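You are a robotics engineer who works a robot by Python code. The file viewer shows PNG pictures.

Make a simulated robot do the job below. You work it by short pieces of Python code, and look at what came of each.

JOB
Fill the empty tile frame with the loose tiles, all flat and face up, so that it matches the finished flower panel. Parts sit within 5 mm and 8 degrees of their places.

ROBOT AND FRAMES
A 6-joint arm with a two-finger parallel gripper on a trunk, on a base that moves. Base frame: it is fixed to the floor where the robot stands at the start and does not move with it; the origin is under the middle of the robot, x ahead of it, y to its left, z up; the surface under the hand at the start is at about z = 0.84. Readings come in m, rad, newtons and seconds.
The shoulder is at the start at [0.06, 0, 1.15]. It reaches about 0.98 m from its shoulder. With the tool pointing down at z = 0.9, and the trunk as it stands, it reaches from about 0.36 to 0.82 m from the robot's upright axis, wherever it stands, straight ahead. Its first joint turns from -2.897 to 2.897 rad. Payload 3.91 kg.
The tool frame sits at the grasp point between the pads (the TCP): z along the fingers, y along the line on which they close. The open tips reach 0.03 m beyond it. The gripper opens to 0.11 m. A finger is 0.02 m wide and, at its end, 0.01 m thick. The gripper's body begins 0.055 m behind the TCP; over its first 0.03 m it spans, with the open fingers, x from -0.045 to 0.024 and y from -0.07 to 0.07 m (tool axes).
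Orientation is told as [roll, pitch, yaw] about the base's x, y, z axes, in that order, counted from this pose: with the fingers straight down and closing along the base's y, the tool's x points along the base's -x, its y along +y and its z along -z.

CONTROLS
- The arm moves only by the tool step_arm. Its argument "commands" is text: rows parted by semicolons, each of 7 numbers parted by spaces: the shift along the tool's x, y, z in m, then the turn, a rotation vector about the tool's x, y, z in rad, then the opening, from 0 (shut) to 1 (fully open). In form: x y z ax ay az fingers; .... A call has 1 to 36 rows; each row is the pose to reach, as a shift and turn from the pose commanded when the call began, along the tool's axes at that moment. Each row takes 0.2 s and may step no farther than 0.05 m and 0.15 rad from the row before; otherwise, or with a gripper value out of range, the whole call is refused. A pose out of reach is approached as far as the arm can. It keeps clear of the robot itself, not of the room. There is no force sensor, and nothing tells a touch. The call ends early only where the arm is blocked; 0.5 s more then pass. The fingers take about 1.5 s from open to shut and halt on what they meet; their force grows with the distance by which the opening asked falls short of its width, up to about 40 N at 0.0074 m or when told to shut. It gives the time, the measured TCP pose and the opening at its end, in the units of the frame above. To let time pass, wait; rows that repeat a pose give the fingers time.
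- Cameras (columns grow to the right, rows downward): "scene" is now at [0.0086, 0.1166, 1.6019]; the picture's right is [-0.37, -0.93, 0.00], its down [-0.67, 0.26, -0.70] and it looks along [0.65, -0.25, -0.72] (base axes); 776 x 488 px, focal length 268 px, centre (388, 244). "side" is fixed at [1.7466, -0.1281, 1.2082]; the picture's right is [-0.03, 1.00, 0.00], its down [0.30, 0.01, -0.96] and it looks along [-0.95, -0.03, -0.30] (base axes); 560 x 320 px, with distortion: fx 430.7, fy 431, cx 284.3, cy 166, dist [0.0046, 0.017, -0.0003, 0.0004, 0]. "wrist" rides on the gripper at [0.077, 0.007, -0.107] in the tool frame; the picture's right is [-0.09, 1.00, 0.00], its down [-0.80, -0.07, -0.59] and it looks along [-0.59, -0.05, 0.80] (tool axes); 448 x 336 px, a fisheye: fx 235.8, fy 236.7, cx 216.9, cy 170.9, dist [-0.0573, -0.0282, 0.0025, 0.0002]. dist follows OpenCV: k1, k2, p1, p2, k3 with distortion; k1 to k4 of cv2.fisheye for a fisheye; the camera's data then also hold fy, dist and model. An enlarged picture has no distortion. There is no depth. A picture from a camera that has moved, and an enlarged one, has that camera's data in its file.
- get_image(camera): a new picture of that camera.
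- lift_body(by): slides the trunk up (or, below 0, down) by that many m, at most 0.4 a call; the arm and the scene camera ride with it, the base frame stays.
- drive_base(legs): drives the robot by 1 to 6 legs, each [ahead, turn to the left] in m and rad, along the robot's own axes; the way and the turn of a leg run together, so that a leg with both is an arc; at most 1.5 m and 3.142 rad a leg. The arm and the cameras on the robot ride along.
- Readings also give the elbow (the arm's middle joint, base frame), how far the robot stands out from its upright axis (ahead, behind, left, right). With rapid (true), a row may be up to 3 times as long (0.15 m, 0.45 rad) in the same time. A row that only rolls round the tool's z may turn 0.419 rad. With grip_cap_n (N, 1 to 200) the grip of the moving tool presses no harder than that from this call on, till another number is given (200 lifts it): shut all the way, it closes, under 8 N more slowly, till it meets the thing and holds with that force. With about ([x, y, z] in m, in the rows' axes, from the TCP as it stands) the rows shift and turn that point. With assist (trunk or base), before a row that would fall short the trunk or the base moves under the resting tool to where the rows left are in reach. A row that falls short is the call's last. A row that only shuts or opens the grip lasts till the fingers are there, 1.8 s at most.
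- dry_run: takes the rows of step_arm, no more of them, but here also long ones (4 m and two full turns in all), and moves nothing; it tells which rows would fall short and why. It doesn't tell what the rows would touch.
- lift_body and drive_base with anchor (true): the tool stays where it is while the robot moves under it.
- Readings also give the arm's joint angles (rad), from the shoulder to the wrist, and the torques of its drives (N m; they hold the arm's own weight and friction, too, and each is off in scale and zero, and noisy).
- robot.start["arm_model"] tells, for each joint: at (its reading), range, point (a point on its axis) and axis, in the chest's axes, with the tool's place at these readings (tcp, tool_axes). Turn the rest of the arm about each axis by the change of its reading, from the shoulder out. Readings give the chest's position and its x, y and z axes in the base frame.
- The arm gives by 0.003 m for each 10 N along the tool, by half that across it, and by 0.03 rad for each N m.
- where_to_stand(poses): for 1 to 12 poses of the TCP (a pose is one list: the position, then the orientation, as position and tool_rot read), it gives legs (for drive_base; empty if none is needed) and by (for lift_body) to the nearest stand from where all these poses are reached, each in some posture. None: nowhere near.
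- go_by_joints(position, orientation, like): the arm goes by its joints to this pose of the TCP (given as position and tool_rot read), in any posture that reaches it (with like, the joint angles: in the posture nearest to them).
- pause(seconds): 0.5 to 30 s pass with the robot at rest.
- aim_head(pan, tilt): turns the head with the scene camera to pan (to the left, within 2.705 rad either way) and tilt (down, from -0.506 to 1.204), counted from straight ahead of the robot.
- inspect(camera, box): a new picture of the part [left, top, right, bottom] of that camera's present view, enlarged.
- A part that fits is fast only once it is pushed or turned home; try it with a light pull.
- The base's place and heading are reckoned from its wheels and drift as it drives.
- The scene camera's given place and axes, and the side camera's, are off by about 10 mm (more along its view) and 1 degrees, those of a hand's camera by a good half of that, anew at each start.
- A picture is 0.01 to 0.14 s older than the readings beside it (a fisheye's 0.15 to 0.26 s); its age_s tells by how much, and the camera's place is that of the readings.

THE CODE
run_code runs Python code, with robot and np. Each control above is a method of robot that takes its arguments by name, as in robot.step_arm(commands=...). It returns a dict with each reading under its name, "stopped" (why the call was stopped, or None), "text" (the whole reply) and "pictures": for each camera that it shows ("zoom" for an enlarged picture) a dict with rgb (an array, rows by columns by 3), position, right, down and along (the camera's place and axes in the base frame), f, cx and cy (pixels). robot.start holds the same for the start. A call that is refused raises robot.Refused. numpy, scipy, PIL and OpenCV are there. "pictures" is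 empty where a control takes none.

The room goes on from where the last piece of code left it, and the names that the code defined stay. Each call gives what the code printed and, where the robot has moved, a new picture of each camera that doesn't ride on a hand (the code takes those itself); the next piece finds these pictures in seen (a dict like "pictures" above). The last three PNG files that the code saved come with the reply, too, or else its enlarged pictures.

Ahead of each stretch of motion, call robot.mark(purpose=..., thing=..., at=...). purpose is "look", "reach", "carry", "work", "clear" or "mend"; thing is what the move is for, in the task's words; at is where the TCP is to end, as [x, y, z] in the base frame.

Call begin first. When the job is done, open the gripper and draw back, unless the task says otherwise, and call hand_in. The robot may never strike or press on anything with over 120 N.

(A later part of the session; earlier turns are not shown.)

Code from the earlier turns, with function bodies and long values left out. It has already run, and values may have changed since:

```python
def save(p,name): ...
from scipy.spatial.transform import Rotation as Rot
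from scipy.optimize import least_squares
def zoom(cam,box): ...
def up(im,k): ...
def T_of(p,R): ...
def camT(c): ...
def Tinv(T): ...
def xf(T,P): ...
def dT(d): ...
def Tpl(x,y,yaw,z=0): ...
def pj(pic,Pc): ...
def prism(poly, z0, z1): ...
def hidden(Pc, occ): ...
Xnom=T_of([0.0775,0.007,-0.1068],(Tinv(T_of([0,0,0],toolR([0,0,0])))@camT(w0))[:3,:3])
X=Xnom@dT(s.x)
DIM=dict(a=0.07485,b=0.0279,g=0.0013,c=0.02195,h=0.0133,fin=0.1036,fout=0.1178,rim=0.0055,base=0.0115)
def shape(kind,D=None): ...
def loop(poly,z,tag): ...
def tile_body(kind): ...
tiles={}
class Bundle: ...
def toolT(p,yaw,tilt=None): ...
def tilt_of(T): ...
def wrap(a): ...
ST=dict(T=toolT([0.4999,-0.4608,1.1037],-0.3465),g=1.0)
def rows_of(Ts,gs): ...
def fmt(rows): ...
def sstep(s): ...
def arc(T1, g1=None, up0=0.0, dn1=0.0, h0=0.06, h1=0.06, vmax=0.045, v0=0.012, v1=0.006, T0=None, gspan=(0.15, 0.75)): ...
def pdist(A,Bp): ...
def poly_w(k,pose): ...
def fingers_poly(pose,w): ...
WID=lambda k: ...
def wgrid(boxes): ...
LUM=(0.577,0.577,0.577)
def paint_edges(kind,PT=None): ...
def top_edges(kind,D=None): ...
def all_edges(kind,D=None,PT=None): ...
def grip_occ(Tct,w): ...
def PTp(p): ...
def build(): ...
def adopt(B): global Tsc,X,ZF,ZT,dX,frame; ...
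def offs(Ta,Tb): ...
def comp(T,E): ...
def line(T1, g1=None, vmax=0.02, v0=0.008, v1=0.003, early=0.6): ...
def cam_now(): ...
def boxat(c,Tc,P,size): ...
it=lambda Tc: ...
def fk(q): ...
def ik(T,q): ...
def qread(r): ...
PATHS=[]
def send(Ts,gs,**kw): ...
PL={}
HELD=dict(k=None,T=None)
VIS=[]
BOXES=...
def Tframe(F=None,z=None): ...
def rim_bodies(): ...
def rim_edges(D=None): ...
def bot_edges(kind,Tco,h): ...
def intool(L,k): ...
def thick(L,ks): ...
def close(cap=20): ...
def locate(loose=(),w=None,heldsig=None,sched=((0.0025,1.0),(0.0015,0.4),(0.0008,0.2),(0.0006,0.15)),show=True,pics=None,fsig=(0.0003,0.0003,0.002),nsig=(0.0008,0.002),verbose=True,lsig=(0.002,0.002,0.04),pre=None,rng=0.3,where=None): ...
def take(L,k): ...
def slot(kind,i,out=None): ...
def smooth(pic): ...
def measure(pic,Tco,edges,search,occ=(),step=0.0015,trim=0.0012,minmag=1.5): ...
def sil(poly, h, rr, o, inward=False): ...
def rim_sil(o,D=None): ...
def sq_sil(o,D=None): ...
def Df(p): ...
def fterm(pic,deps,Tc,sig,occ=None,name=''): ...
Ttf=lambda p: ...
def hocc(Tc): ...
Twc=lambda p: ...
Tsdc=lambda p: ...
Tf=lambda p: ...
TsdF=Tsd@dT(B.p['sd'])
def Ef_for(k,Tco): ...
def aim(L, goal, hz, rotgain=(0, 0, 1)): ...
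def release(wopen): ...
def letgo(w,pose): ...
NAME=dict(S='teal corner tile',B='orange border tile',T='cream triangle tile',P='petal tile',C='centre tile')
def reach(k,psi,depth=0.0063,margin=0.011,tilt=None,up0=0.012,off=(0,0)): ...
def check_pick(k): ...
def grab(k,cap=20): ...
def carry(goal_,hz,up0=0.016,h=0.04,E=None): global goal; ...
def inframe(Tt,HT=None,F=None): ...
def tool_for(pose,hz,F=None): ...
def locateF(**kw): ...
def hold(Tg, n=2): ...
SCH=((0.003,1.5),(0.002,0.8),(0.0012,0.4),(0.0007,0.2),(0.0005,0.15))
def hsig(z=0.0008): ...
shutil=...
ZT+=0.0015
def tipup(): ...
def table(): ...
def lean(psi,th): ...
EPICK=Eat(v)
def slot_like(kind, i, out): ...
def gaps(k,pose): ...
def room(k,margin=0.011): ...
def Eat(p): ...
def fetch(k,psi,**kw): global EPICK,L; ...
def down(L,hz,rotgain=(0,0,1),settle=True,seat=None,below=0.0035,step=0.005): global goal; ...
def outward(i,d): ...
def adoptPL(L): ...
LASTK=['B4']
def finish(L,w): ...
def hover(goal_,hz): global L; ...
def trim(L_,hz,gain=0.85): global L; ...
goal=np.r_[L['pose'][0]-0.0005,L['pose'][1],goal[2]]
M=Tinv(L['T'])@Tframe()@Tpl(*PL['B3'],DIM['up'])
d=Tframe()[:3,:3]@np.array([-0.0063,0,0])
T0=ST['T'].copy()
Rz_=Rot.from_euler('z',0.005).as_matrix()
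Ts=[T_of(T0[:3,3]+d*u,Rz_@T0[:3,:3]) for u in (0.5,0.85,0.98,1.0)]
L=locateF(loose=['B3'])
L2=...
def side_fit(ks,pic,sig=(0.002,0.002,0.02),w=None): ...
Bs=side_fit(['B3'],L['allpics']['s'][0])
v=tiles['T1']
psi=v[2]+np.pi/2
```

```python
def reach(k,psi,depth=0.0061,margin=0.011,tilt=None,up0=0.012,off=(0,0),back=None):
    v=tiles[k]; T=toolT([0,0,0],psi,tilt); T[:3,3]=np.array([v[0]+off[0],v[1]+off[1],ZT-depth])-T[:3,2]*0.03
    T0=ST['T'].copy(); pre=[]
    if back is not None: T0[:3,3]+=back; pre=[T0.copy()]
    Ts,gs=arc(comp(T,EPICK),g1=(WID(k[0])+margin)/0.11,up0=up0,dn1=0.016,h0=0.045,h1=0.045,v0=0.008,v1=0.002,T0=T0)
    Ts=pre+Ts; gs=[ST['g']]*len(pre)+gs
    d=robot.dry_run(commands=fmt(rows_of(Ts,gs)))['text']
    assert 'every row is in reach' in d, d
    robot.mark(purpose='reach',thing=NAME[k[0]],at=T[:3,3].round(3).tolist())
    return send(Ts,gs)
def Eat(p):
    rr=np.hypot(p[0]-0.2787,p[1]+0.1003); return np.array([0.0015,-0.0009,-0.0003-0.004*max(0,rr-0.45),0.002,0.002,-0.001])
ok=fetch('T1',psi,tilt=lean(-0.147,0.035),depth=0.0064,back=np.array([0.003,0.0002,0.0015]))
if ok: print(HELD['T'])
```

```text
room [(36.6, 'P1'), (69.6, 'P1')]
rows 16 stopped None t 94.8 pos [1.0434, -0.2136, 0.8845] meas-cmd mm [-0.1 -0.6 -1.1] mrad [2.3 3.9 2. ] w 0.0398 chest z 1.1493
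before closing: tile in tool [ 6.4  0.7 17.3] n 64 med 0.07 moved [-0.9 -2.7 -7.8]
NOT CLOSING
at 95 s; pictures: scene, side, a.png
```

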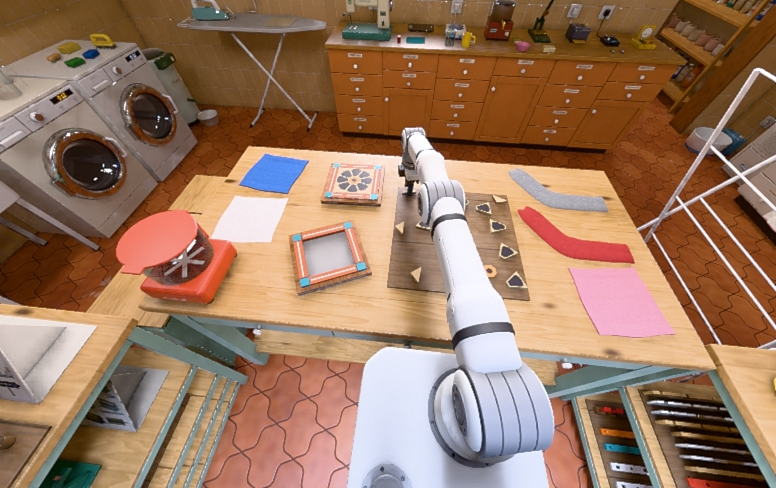

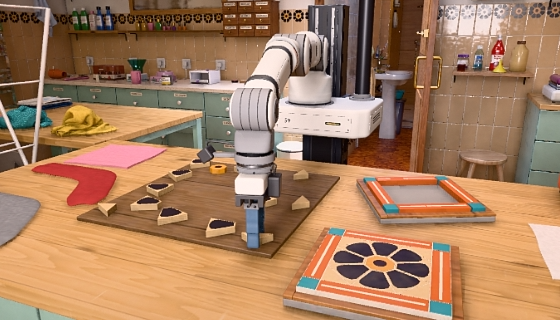

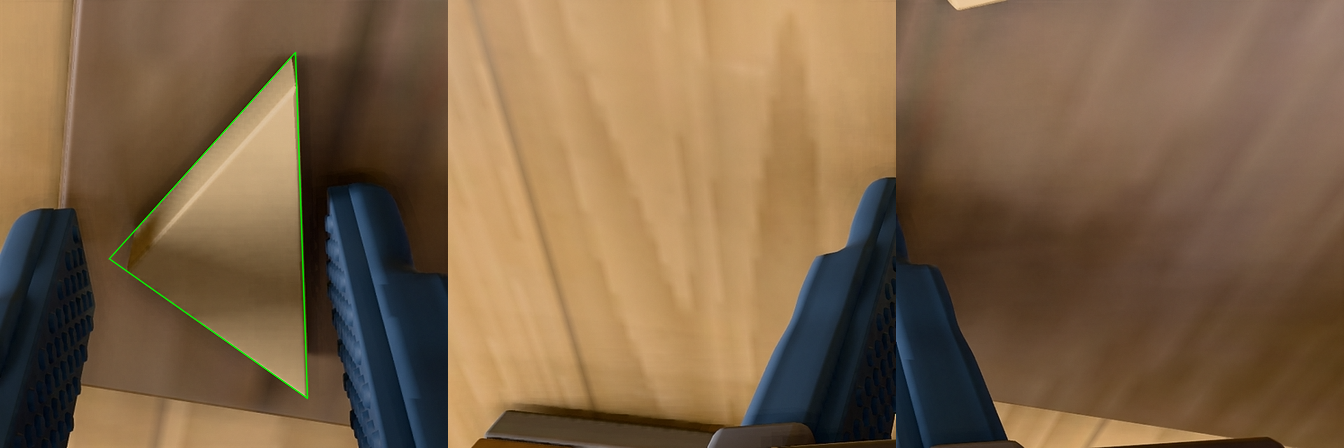

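```python
_measure=measure
def measure(pic,Tco,edges,search,occ=(),**kw):
    E=[(a_,b_,'skip' if isinstance(t_,tuple) and len(t_)>3 and search>t_[3] else t_) for a_,b_,t_ in edges]
    return _measure(pic,Tco,E,search,occ,**kw)
def Ef_for(k,Tco):
    o=Tinv(Tco)[:3,3]
    if k=='F': return rim_sil(o)
    if k[0]=='S': return sq_sil(o)
    if k[0]=='T':
        E=[]; p=shape('T'); N,d=prism(p,-1,0); tp=loop(p,-0.0002,'top'); bt=loop(p,-DIM['h']+0.0002,'bot')
        for i in range(3):
            f_=(N[i]@o-d[i])/np.linalg.norm(o)
            if f_>0.0:
                E.append(bt[i])
                if f_>0.15: E.append((tp[i][0],tp[i][1],('top',LUM,1,0.0008)))
            else: E.append(tp[i])
        return E
    if k[0]=='P': return [(a_,b_,('top',LUM,1,0.0012)) for a_,b_,_ in top_edges('P')]+paint_edges('P')
    return all_edges(k[0])
def locate(loose=(),w=None,sched=((0.0025,1.0),(0.0015,0.4),(0.0008,0.2),(0.0006,0.15)),show=True,pics=None,nsig=(0.0012,0.002),verbose=True,lsig=(0.002,0.002,0.04),rng=0.33):
    c=cam_now(); C=camT(c); w=ST['r']['width'] if w is None else w; Tt0=C@Tinv(Xnom); Tt0[:3,3]+=TRAYOFF
    B=Bundle(); B.add('n',np.zeros(6),[nsig[0]]*3+[nsig[1]]*3)
    Tt=lambda p:Tt0@dT(p['n']); Tci=lambda p:Tinv(Tt(p)@X); objs={}
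    for k,v in tiles.items():
        B.add(k,v,lsig if k in loose else [0.0003,0.0003,0.004]); objs[k]=(['n',k],lambda p,k=k:Tci(p)@Tpl(*p[k],ZT))
    def occ_for(me): return lambda p:grip_occ(Tinv(X),w)+[(objs[k][1](p),tile_body(k[0]),0.0003) for k in near if k!=me]
    Ef={k:Ef_for(k,objs[k][1](B.p)) for k in objs}
    pts={k:xf(objs[k][1](B.p),np.concatenate([np.linspace(e[0],e[1],int(np.linalg.norm(e[1]-e[0])/0.008)+2) for e in Ef[k]])) for k in objs}
    near=[k for k in objs if np.linalg.norm(pts[k],axis=1).min()<rng]
    go=grip_occ(Tinv(X),w); vis={k:pts[k][(pts[k][:,2]>0.03)&~hidden(pts[k],go)] for k in near}; near=[k for k in near if len(vis[k])]
    if pics is None:
        uv=pj(c,np.concatenate([vis[k] for k in near])); pics=[]
        for i,b in enumerate(BOXES):
            if i==0 or ((uv[:,0]>b[0]+8)&(uv[:,0]<b[2]-8)&(uv[:,1]>b[1]+8)&(uv[:,1]<b[3]-8)).sum()>=6: pics.append(zoom('wrist',b))
    for z_ in pics:
        for k in near:
            u=pj(z_,vis[k]); H_,W_=z_['rgb'].shape[:2]
            if ((u[:,0]>0)&(u[:,0]<W_)&(u[:,1]>0)&(u[:,1]<H_)).sum()>=2:
                dist=np.linalg.norm(vis[k],axis=1).min()
                B.term(z_,objs[k][0],objs[k][1],lambda p,k=k:Ef[k],occ=occ_for(k),sig=0.2*max(1,dist/0.18),name=k,trim=0.001,step=0.002)
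    B.run(sched); T=Tt(B.p)
    L=dict(B=B,T=T,pics=pics,c=c,C=C,w=w,objs=objs,cmd=ST['T'].copy(),r=ST['r'],path=len(PATHS)-1,near=near,where='tray'); VIS.append(L)
    if verbose:
        print('true-cmd',(offs(T,ST['T'])*1000).round(2),'sd',(B.sd['n']*1000).round(2)); q={}
        for t in B.terms:
            if t['m'] is not None: q.setdefault(t['name'],[]).append(np.abs(B.tres(t,B.p)))
        print('fit',' '.join('%s:%d/%.2f'%(k,sum(map(len,v)),np.median(np.concatenate(v))) for k,v in q.items()),'moved',{k:((B.p[k]-B.mean[k])*1000).round(2).tolist() for k in near if k in loose})
    if show:
        ims=[B.show(z_,1,pts=False) for z_ in pics[:3]]; save(np.hstack(ims),'a.png')
    return L
TRAYOFF=np.array([0.002,-0.0007,0])
def check_pick(k):
    L=locate(loose=[k],nsig=(0.002,0.003),verbose=False,sched=((0.003,2.0),(0.002,1.0),(0.0012,0.3),(0.0007,0.2)))
    M=intool(L,k); B=L['B']; res=np.concatenate([np.abs(B.tres(t,B.p)) for t in B.terms if t['name']==k and t['m'] is not None] or [np.array([9.])])
    print('before closing: tile in tool',(M[:3,3]*1000).round(1),'n',len(res),'med %.2f'%np.median(res),'moved',((B.p[k]-tiles[k])*1000).round(1))
    return abs(M[0,3])<0.004 and abs(M[1,3])<0.004 and 0.021<M[2,3]<0.029 and np.median(res)<0.25 and len(res)>25
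def grab(k,cap=20):
    r=close(cap); L=locate(loose=[k],lsig=(0.003,0.003,0.05),sched=((0.003,1.5),(0.002,0.6),(0.0012,0.2),(0.0007,0.15))); take(L,k); print('in tool',(HELD['T'][:3,3]*1000).round(2),'yaw in tool %.4f'%np.arctan2(HELD['T'][1,0],HELD['T'][0,0])); return L
if check_pick('T1'): shutil.copy('a.png','b.png'); L=grab('T1'); print(HELD['T'])
```

```text
before closing: tile in tool [-0.7  1.2 25.5] n 147 med 0.03 moved [ 0.1  0.1 -4.8]
rows 1 stopped None t 95.8 pos [1.0439, -0.2138, 0.8844] meas-cmd mm [ 0.4 -0.8 -1.2] mrad [2.3 3.9 2. ] w 0.0286 chest z 1.1493
true-cmd [ 2.55 -1.81 -1.42  2.54  4.19  0.97] sd [0.26 0.2  0.15 0.73 1.16 1.28]
fit T1:92/0.04 P1:178/0.08 T3:54/0.08 P5:243/0.07 moved {'T1': [1.22, 0.15, 0.63]}
in tool [-1.05 -0.35 23.79] yaw in tool -1.5695
[[ 0.0013 -1.      0.0018 -0.001 ]
 [-0.9995 -0.0014 -0.0327 -0.0003]
 [ 0.0327 -0.0018 -0.9995  0.0238]
 [ 0.      0.      0.      1.    ]]
at 96 s; pictures: scene, side, b.png, a.png
```

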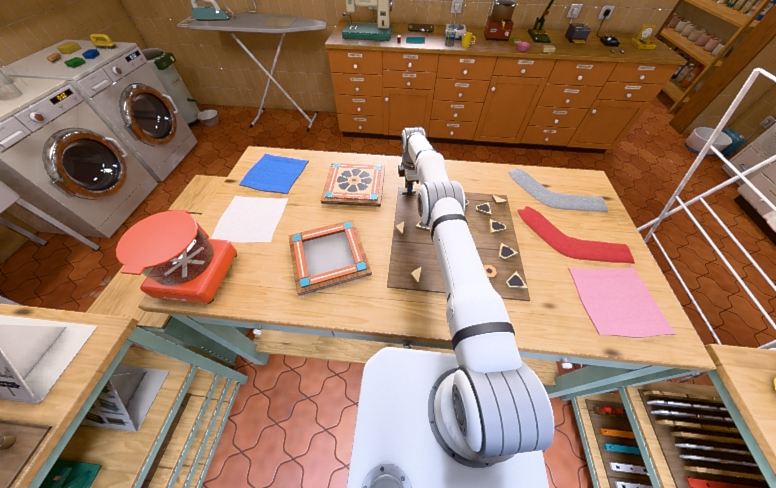

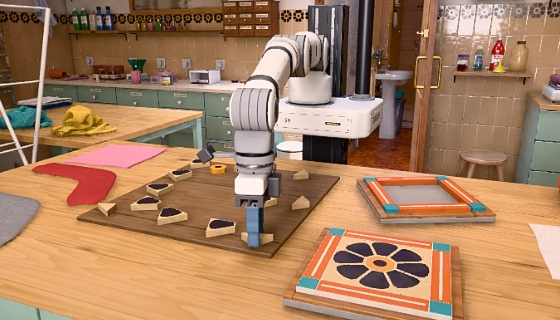

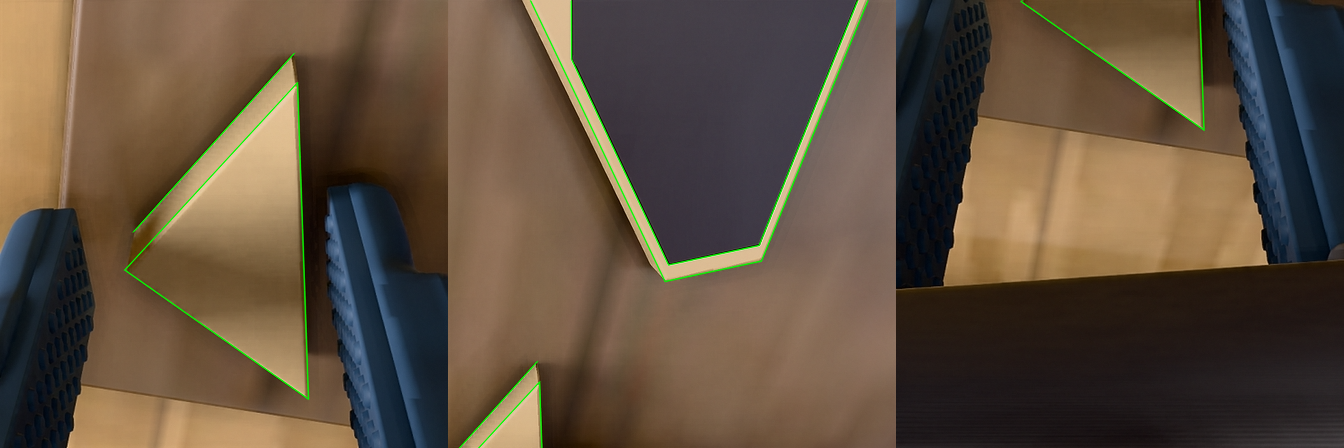

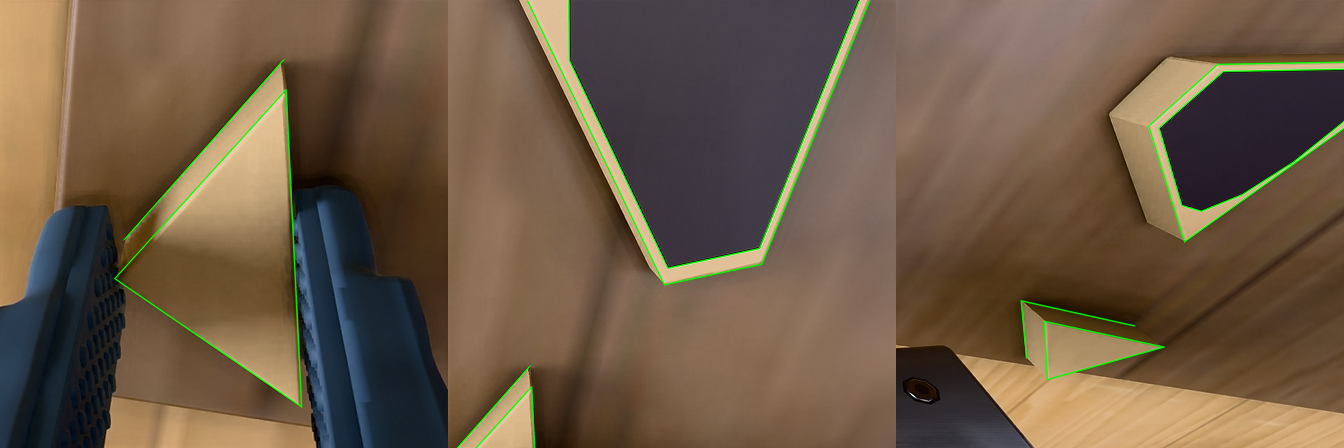

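```python
def bar_at(i):
    u=outward(i,1.0); return max((k for k in PL if k[0]=='B'),key=lambda k:PL[k][:2]@u)
def tri_goal(i,gap):
    g=slot('T',i,0); bs=[bar_at(i-1),bar_at(i+1)]; us=[outward(i-1,1.0),outward(i+1,1.0)]
    def f(x):
        P_=poly_w('T',np.r_[x,g[2]]); out=[]
        for b_,u in zip(bs,us):
            n_=np.array([np.cos(PL[b_][2]),np.sin(PL[b_][2])]); n_*=np.sign(n_@u); out.append((PL[b_][:2]@n_-WID('B')/2-(P_@n_).max()-gap)*1000)
        return out
    return np.r_[least_squares(f,g[:2],x_scale=0.001).x,g[2]]
def hover(goal_,hz,hs=None):
    global L
    carry(goal_,hz); L=locateF(heldsig=hsig(0.0006) if hs is None else hs,sched=SCH,loose=list(LASTK),lsig=(0.0006,0.0006,0.01)); HELD['T']=L['HT']; adoptPL(L)
    print('gaps now',gaps(HELD['k'],L['pose']),'at goal',gaps(HELD['k'],goal),'tipup %.1f'%(tipup()*1000))
EPLACE=np.array([0.0003,-0.0002,-0.0003,0.002,-0.001,0])
g=tri_goal(-1,0.0022); print(g,slot('T',-1,0))
hover(g,0.0168,hs=[0.0004,0.0008,0.0006,0.01,0.02,0.01])
```

```text
[ 0.0634 -0.0636 -0.7854] [ 0.0639 -0.0639 -0.7854]
yaw 1.49 -> 0.86
rows 14 stopped None t 98.7 pos [0.8811, 0.0788, 0.9076] meas-cmd mm [-1.1  1.9  0.5] mrad [-4.7 -0.9 -1.8] w 0.0286 chest z 1.1494
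true-cmd [-0.02 -0.98 -0.21 -2.72 -1.72 -2.83] sd [0.17 0.18 0.08 0.49 0.86 0.64]
fit B1:468/0.14 B4:123/0.11 F:442/0.05 T1:127/0.02 S2:9/0.25 S3:42/0.15 B2:154/0.08 B3:453/0.09 S1:36/0.20 s:S2:18/0.03 s:S1:18/0.14 s:S3:14/0.16 s:B2:26/0.14 s:B1:206/0.08 s:B4:145/0.10 s:B3:135/0.10 s:F:151/0.07 s:T1:34/0.16
moved {'B3': [0.18, 0.07, 0.35], 'F': [-0.01, -0.03, 0.03], 'up': [0.2]}
held change [-0.06 -0.06  0.27  1.29 -0.29  1.76] hz 16.95 tilt [ 3.9 -1.8] OFF GOAL [-0.45 -0.84 -1.1 ]
gaps now {'S2': 2.53, 'B1': 1.45, 'B4': 2.52} at goal {'S2': 2.78, 'B1': 2.29, 'B4': 2.1} tipup 6.8
at 99 s; pictures: scene, side, a.png
```

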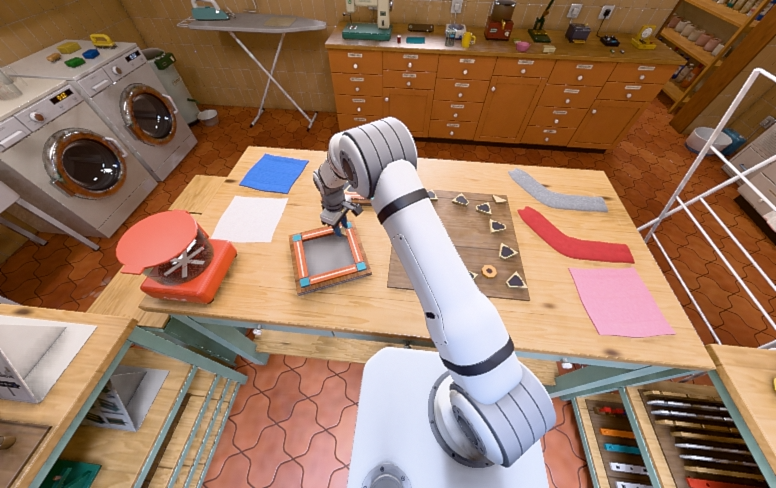

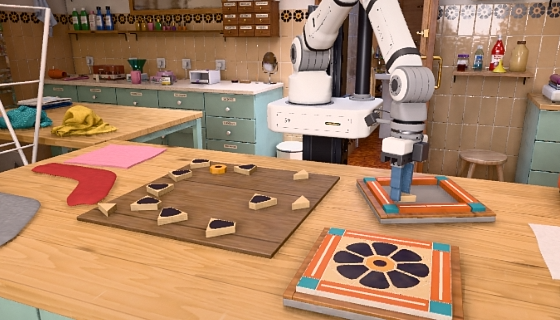

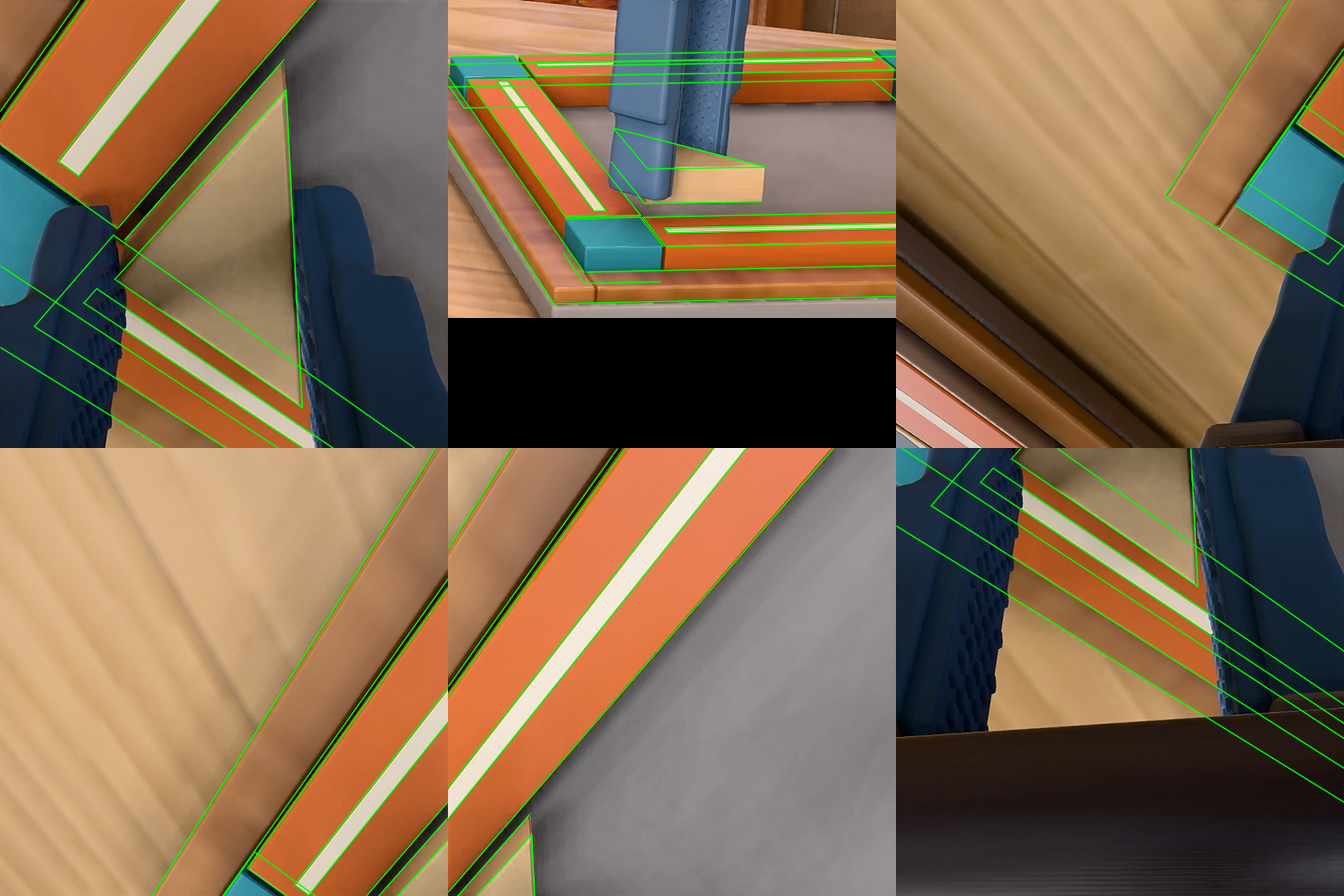

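```python
DIM['up']=0.00795
def relh(m=0.0011): return DIM['h']-tipup()+m
down(L,relh(0.0008),(0,0,0),seat=(tri_goal(-1,0.0003)-goal)[:2],below=0.0115,step=0.0035)
L=locateF(heldsig=hsig(0.0004)); print(gaps(HELD['k'],L['pose']))
```

```text
rows 6 stopped None t 100.0 pos [0.8838, 0.0764, 0.8985] meas-cmd mm [-0.7  0.5  1.1] mrad [-3.2 -2.2  0.2] w 0.0286 chest z 1.1494
true-cmd [-0.16  0.04  0.45 -2.61 -3.89 -1.71] sd [0.17 0.18 0.12 0.69 1.22 0.77]
fit B1:326/0.16 B4:108/0.10 T1:127/0.05 S2:6/0.10 F:160/0.09 S3:18/0.06 B2:131/0.08 B3:137/0.13 s:S2:12/0.05 s:S1:18/0.11 s:S3:12/0.16 s:B2:20/0.15 s:B1:193/0.10 s:B4:123/0.10 s:B3:134/0.10 s:F:159/0.07 s:T1:17/0.26
moved {'F': [-0.03, -0.01, -0.01], 'up': [0.07]}
held change [ 0.04 -0.17  0.17 -5.46 -2.04 -1.67] hz 8.10 tilt [ 7.5 -5.8] OFF GOAL [-0.07  0.85 -1.6 ]
{'S2': 1.62, 'B1': 1.14, 'B4': 0.32}
at 100 s; pictures: scene, side, a.png
```

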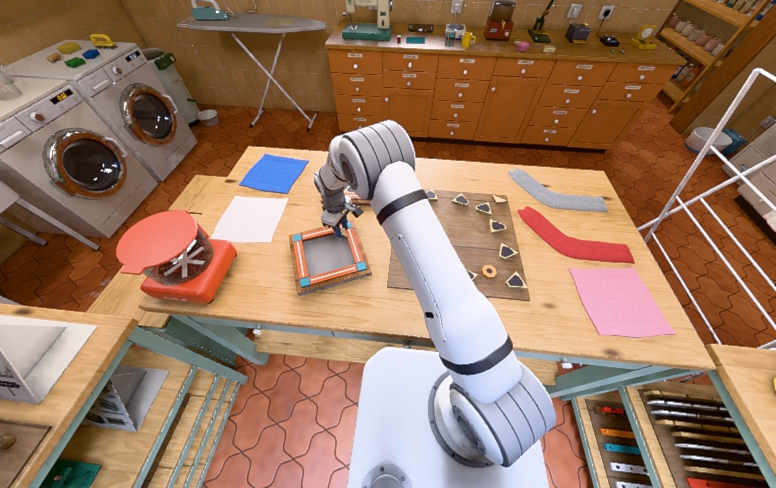

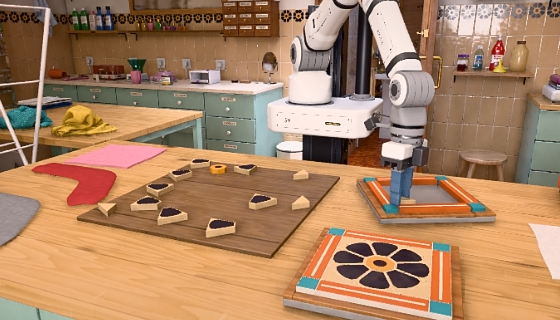

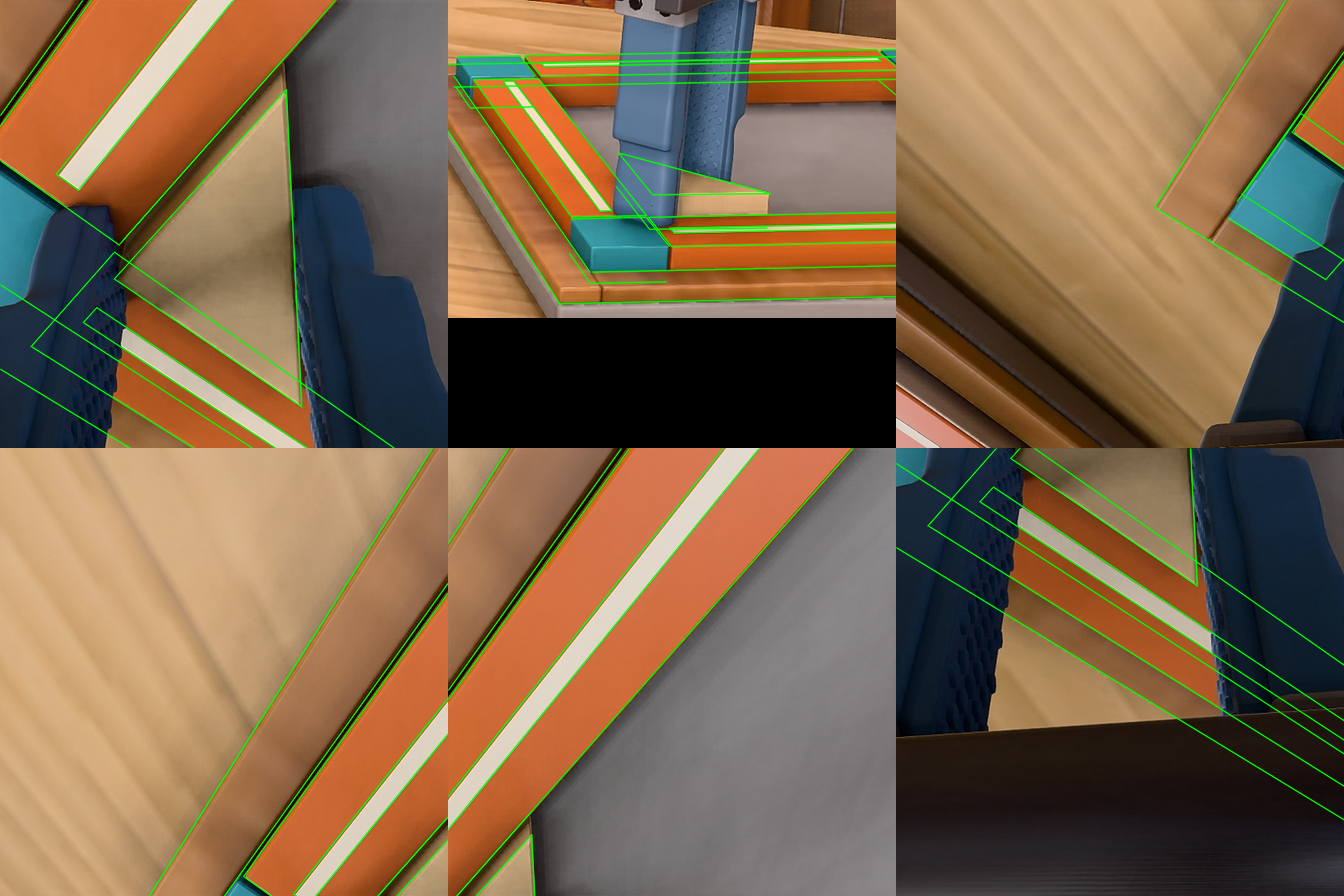

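```python
def drop(L,extra=0.011):
    k=HELD['k']; robot.mark(purpose='clear',thing=NAME[k[0]],at=ST['r']['position'])
    letgo(WID(k[0])+extra,L['pose']); LASTK[:]=[k]
    L2=locateF(loose=[k],sched=SCH,lsig=(0.001,0.001,0.03)); B=L2['B']
    res=np.concatenate([np.abs(B.tres(t,B.p)) for t in B.terms if t['name'] in (k,'s:'+k) and t['m'] is not None] or [np.array([9.])])
    if np.median(res)<0.2: PL[k]=B.p[k].copy()
    else: print('fit of the set tile is poor')
    print(k,'lies at',(PL[k]*1000).round(2),'off goal',(np.r_[(PL[k]-goal)[:2],wrap(PL[k][2]-goal[2])]*1000).round(2),{o:d for o,d in gaps(k,PL[k]).items() if o!=k}); return L2
L=drop(L); save(up(L['allpics']['s'][0]['rgb'],2),'b.png')
```

```text
rows 1 stopped None t 100.8 pos [0.8839, 0.0765, 0.8985] meas-cmd mm [-0.6  0.6  1.1] mrad [-0.1  3.   1.2] w 0.0405 chest z 1.1493
true-cmd [-0.46  0.47  0.47 -1.78  3.29 -1.92] sd [0.17 0.18 0.12 0.69 1.2  0.79]
fit B1:332/0.14 B4:159/0.06 T1:124/0.06 F:210/0.08 S2:3/0.13 S3:29/0.06 B2:131/0.07 B3:136/0.11 s:S2:4/0.03 s:S1:18/0.12 s:S3:12/0.14 s:B2:20/0.14 s:B1:179/0.06 s:B4:134/0.14 s:B3:126/0.10 s:T1:23/0.14 s:F:144/0.11
moved {'B4': [0.65, -0.23, 1.62], 'T1': [0.2, 0.06, 0.95], 'F': [0.06, -0.04, -0.55], 'up': [0.1]}
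T1 lies at [  65.32  -64.71 -786.04] off goal [ 0.12  0.91 -0.65] {'S2': 1.68, 'B1': 1.2, 'B4': 0.15}
at 101 s; pictures: scene, side, a.png, b.png
```

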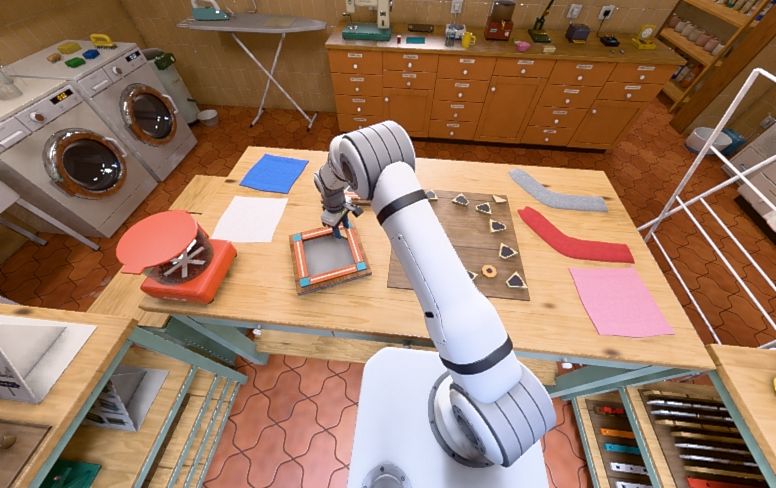

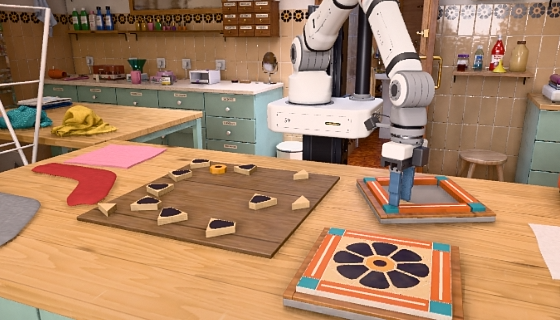

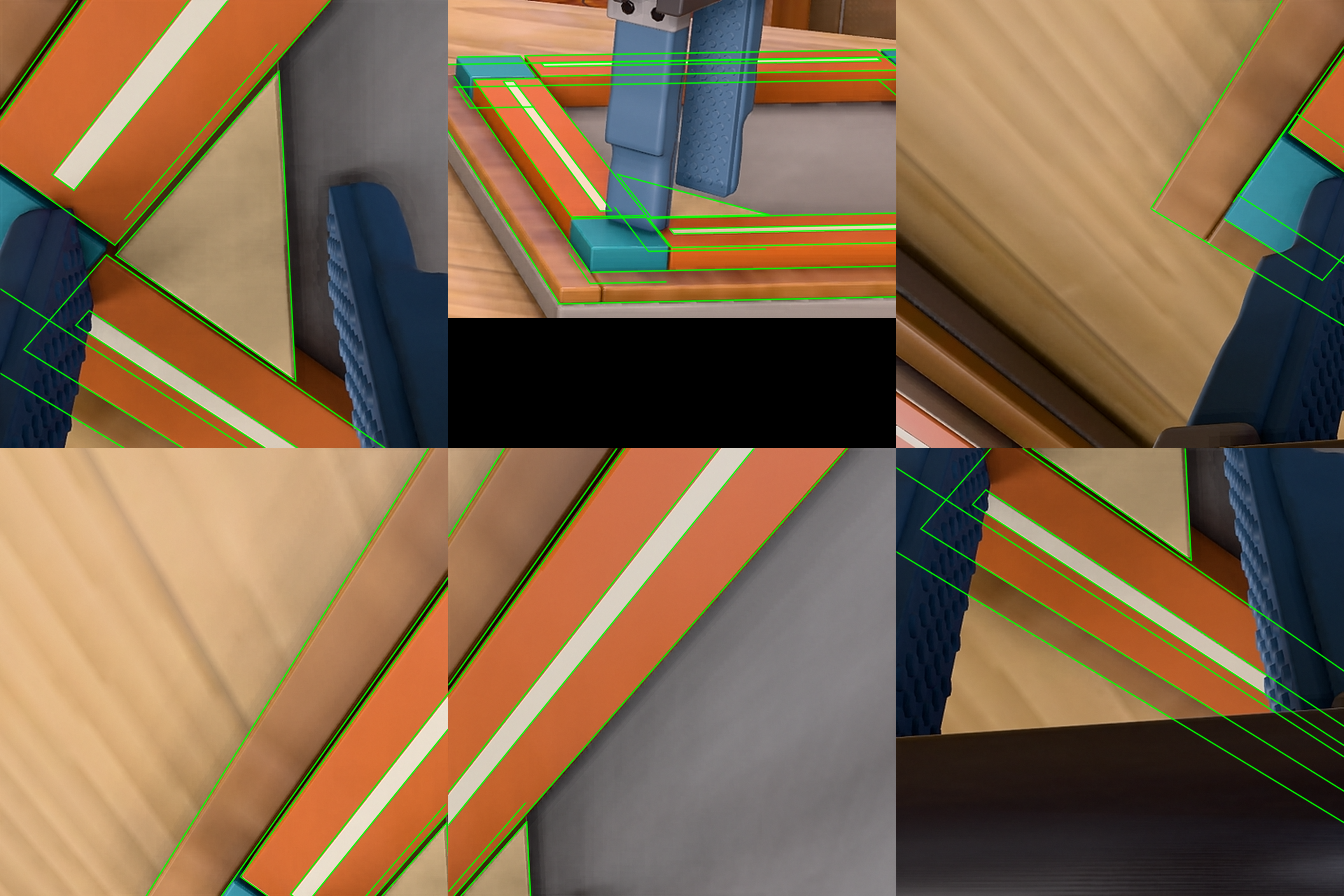

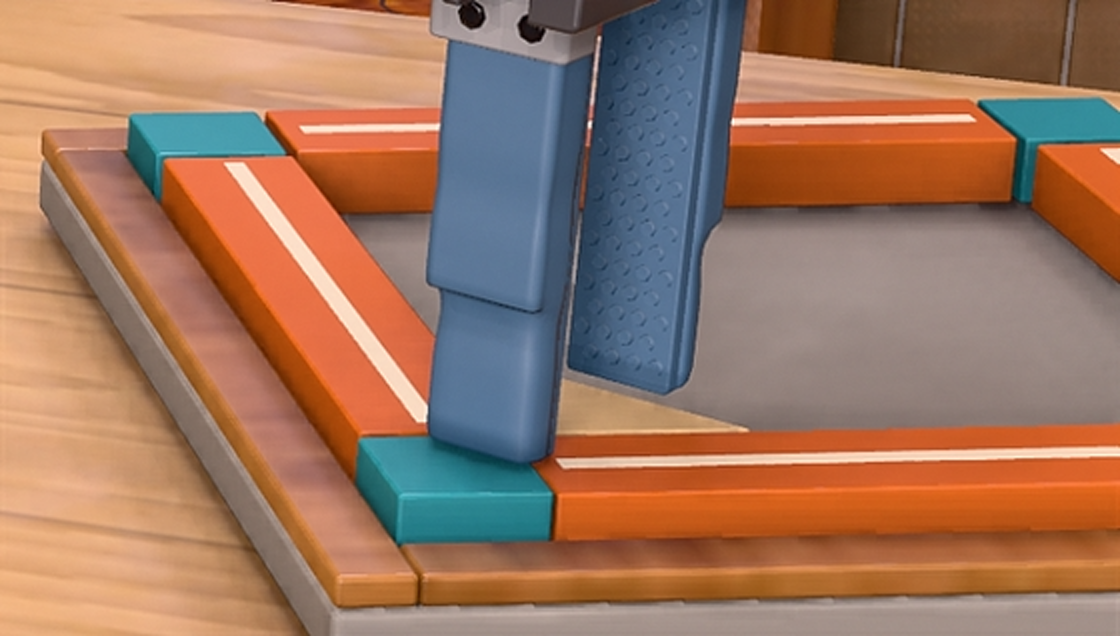

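```python
PL['B4']=L['B'].p['B4'].copy(); LASTK[:]=['T1','B4']
THS=[0.0004,0.0008,0.0006,0.01,0.01,0.01]
if fetch('T3',tiles['T3'][2]-np.pi/2):
    hover(tri_goal(1,0.0022),0.0168,hs=THS)
```

```text
room [(27.4, 'P5'), (77.9, 'P5')]
rows 14 stopped None t 104.0 pos [0.8648, -0.1255, 0.8834] meas-cmd mm [-1.9 -0.2 -1.8] mrad [-3.   3.  -3.1] w 0.0406 chest z 1.1494
before closing: tile in tool [-1.6 -1.3 26.1] n 145 med 0.05 moved [ 0.1  0.3 -1.6]
rows 1 stopped None t 105.3 pos [0.8657, -0.1251, 0.8842] meas-cmd mm [-1.   0.2 -1. ] mrad [-3.   3.  -3.1] w 0.0285 chest z 1.1493
true-cmd [ 0.46  0.46 -1.29 -0.01  0.26 -2.68] sd [0.35 0.32 0.22 1.36 1.7  1.83]
fit T3:123/0.04 P5:195/0.05 moved {'T3': [-0.43, 1.09, -0.88]}
in tool [-0.61  0.01 23.47] yaw in tool 1.5700
yaw -0.40 -> -0.71
rows 14 stopped None t 108.3 pos [0.8723, 0.2043, 0.9049] meas-cmd mm [-1.2  0.  -2. ] mrad [-0.8  3.2 -2. ] w 0.0285 chest z 1.1493
true-cmd [-1.17  0.97 -1.4   0.16  0.28 -2.99] sd [0.21 0.15 0.1  0.53 0.87 0.78]
fit B2:475/0.11 B4:123/0.09 F:347/0.09 T3:123/0.02 S4:31/0.10 S1:30/0.08 B1:167/0.06 B3:472/0.19 S3:13/0.06 s:S4:18/0.12 s:S3:11/0.12 s:B2:62/0.13 s:B4:168/0.14 s:B3:91/0.17 s:T1:8/0.06 s:F:114/0.05 s:T3:48/0.10
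moved {'B4': [0.48, -0.39, 1.15], 'T1': [0.33, 0.01, -2.83], 'F': [0.07, -0.08, 0.26], 'up': [0.09]}
held change [ 0.02 -0.35 -0.42  7.15  3.93 -5.46] hz 15.19 tilt [-6.2  6.9] OFF GOAL [-1.2   1.07 -8.7 ]
gaps now {'S4': 3.99, 'B2': 1.06, 'B4': 3.74} at goal {'S4': 2.89, 'B2': 2.32, 'B4': 2.6} tipup 7.2
at 108 s; pictures: scene, side, b.png, a.png
```

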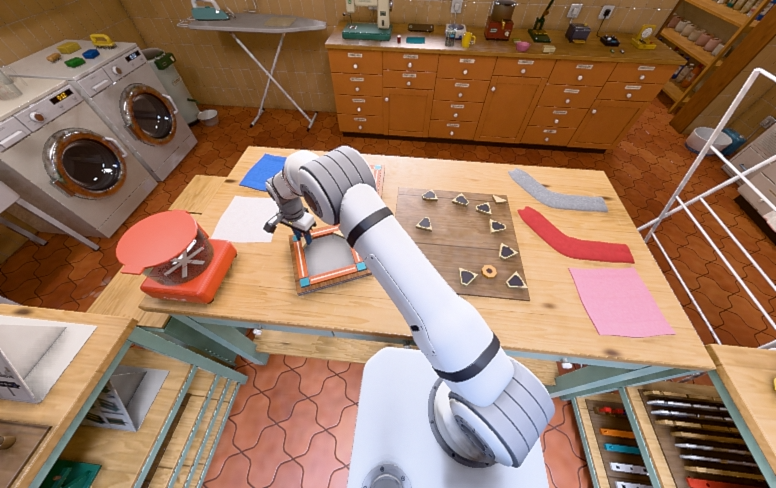

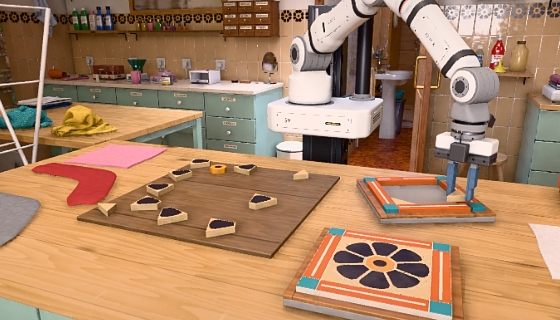

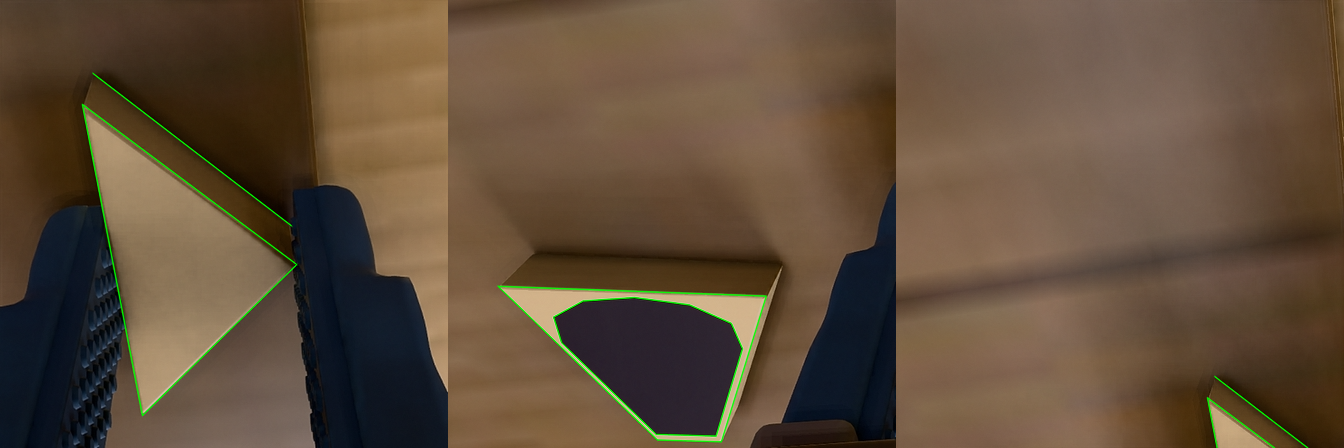

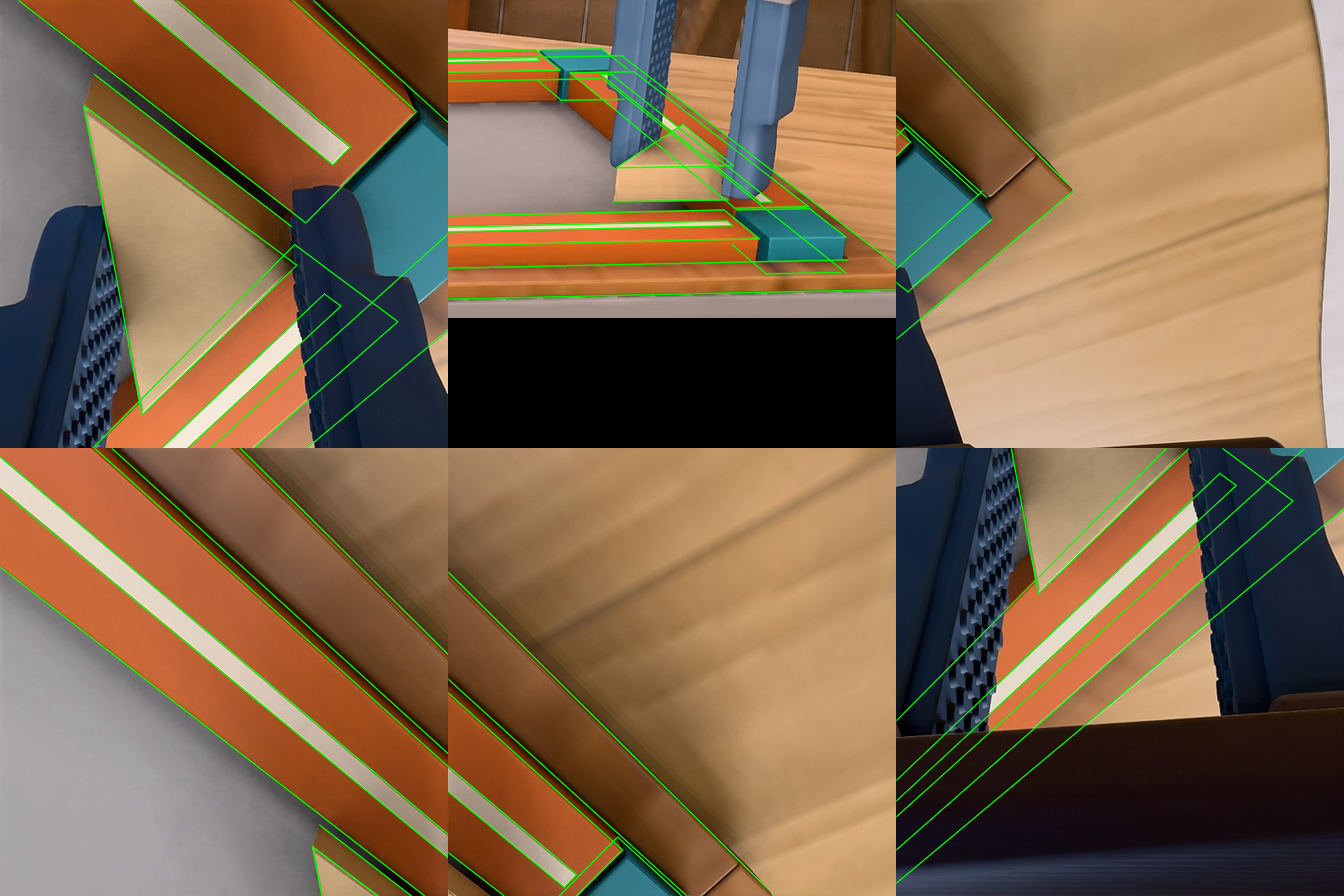

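```python
def tri_final(i,gap=0.0004,cap=0.002):
    g=tri_goal(i,gap); n_=slot('T',i,0); s_=np.sign(n_[:2]); g[:2]=n_[:2]+s_*np.minimum((g[:2]-n_[:2])*s_,cap); return g
def partial(L,gain=0.8):
    global goal
    d=(1-gain)*np.r_[(L['pose']-goal)[:2],0]; goal=goal+d; return d
def insert(final,gain=0.8,rot=0.7,below=0.0115):
    global L,goal
    d=partial(L,gain); down(L,relh(0.0008),(0,0,rot),seat=(final[:2]+d[:2]-goal[:2]),below=below,step=0.0035); goal=final
    L=locateF(heldsig=hsig(0.0004),loose=[k for k in PL if pdist(poly_w(k[0],PL[k]),poly_w(HELD['k'][0],final))<0.001],lsig=(0.0005,0.0005,0.008)); print('gaps',gaps(HELD['k'],L['pose']))
    return L['hz']<0.0098 and np.abs(L['tilt']).max()<0.04
goal=tri_goal(1,0.0022)
if insert(tri_final(1)) and np.abs(L['pose']-goal)[:2].max()<0.0012: adoptPL(L); L=drop(L)
```

```text
rows 6 stopped None t 109.7 pos [0.8761, 0.2065, 0.8978] meas-cmd mm [-0.4  1.  -0.8] mrad [-0.1  3.9 -2. ] w 0.0285 chest z 1.1494
true-cmd [ 0.16  0.74  0.47 -0.21  0.44 -1.45] sd [0.21 0.15 0.11 0.56 0.89 0.79]
fit B2:457/0.14 B4:115/0.10 F:254/0.06 T3:103/0.14 S4:30/0.04 S1:29/0.04 B1:158/0.06 B3:460/0.18 S3:10/0.02 s:S4:14/0.05 s:S3:14/0.06 s:B2:63/0.17 s:B4:154/0.12 s:B3:91/0.17 s:T1:8/0.11 s:F:104/0.07 s:T3:34/0.14
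moved {'S4': [0.23, 0.02, -2.43], 'B2': [-0.02, 0.01, 0.11], 'B4': [0.38, -0.14, -3.85], 'F': [0.03, -0.1, 0.47], 'up': [0.09]}
held change [-0.17 -0.42  0.32  9.95  2.12  1.42] hz 9.09 tilt [-8.7 16.7] OFF GOAL [ 1.22 -0.57  0.17]
gaps {'S4': 0.46, 'B2': 0.97, 'B4': -0.81}
at 110 s; pictures: scene, side, a.png
```

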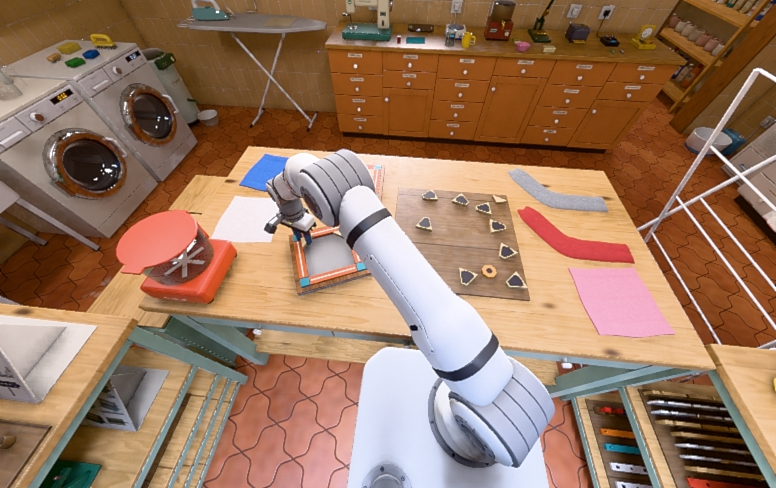

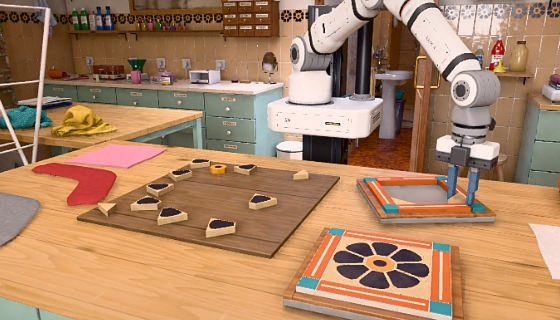

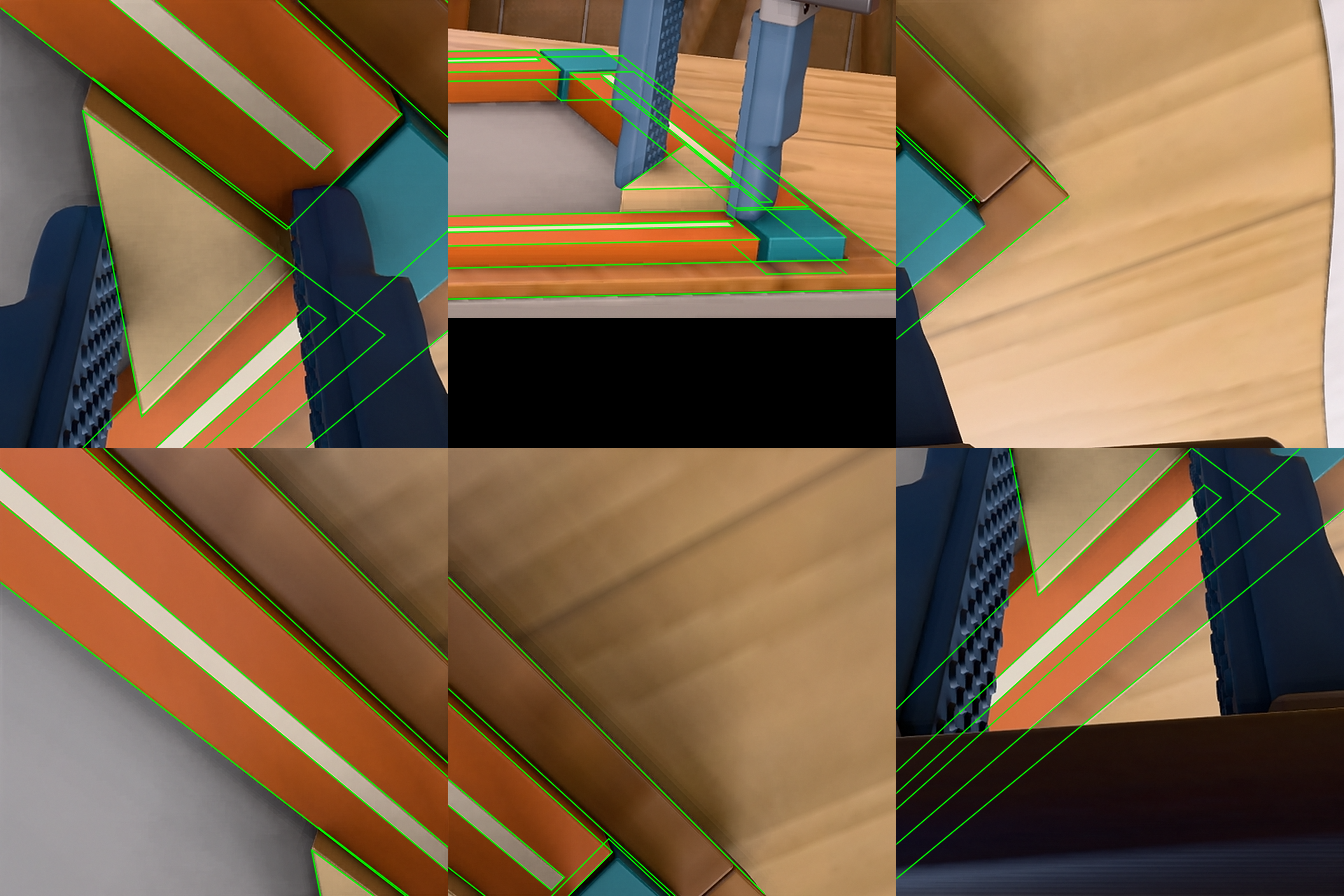

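```python
adoptPL(L); L=drop(L); PL['B4']=L['B'].p['B4'].copy(); LASTK[:]=['T3','B4']
print({k:(v*1000).round(2).tolist() for k,v in PL.items()})
```

```text
rows 1 stopped None t 110.5 pos [0.8769, 0.2057, 0.8984] meas-cmd mm [ 0.4  0.2 -0.2] mrad [-0.1  3.9 -2. ] w 0.0402 chest z 1.1494
true-cmd [ 1.29  0.43  0.79  4.16  1.47 -1.7 ] sd [0.21 0.14 0.1  0.53 0.91 0.77]
fit B2:459/0.11 B4:193/0.10 T3:116/0.06 F:228/0.06 S4:26/0.05 S1:18/0.06 B1:148/0.09 B3:109/0.09 S3:10/0.09 s:S4:12/0.06 s:S3:10/0.07 s:B2:107/0.08 s:B4:168/0.18 s:B3:91/0.16 s:T1:8/0.08 s:T3:48/0.13 s:F:112/0.09
moved {'B4': [0.06, -0.23, 0.13], 'T3': [-0.92, 0.06, -8.49], 'F': [-0.03, -0.01, 0.23], 'up': [0.04]}
T3 lies at [ 66.14  65.01 777.08] off goal [ 0.3  -0.51 -8.32] {'S4': 0.55, 'B2': 0.75, 'B4': 0.73}
{'S2': [89.18, -90.1, 1.41], 'S1': [-89.72, -89.88, -3.43], 'S4': [90.57, 89.06, -9.15], 'S3': [-89.73, 88.75, 1.01], 'B2': [0.93, 89.79, -1572.72], 'B1': [0.14, -89.77, -1570.58], 'B4': [90.73, -2.77, 0.61], 'B3': [-90.09, -0.27, 0.72], 'T1': [65.68, -64.7, -789.18], 'T3': [66.14, 65.01, 777.08]}
at 111 s; pictures: scene, side, a.png
```

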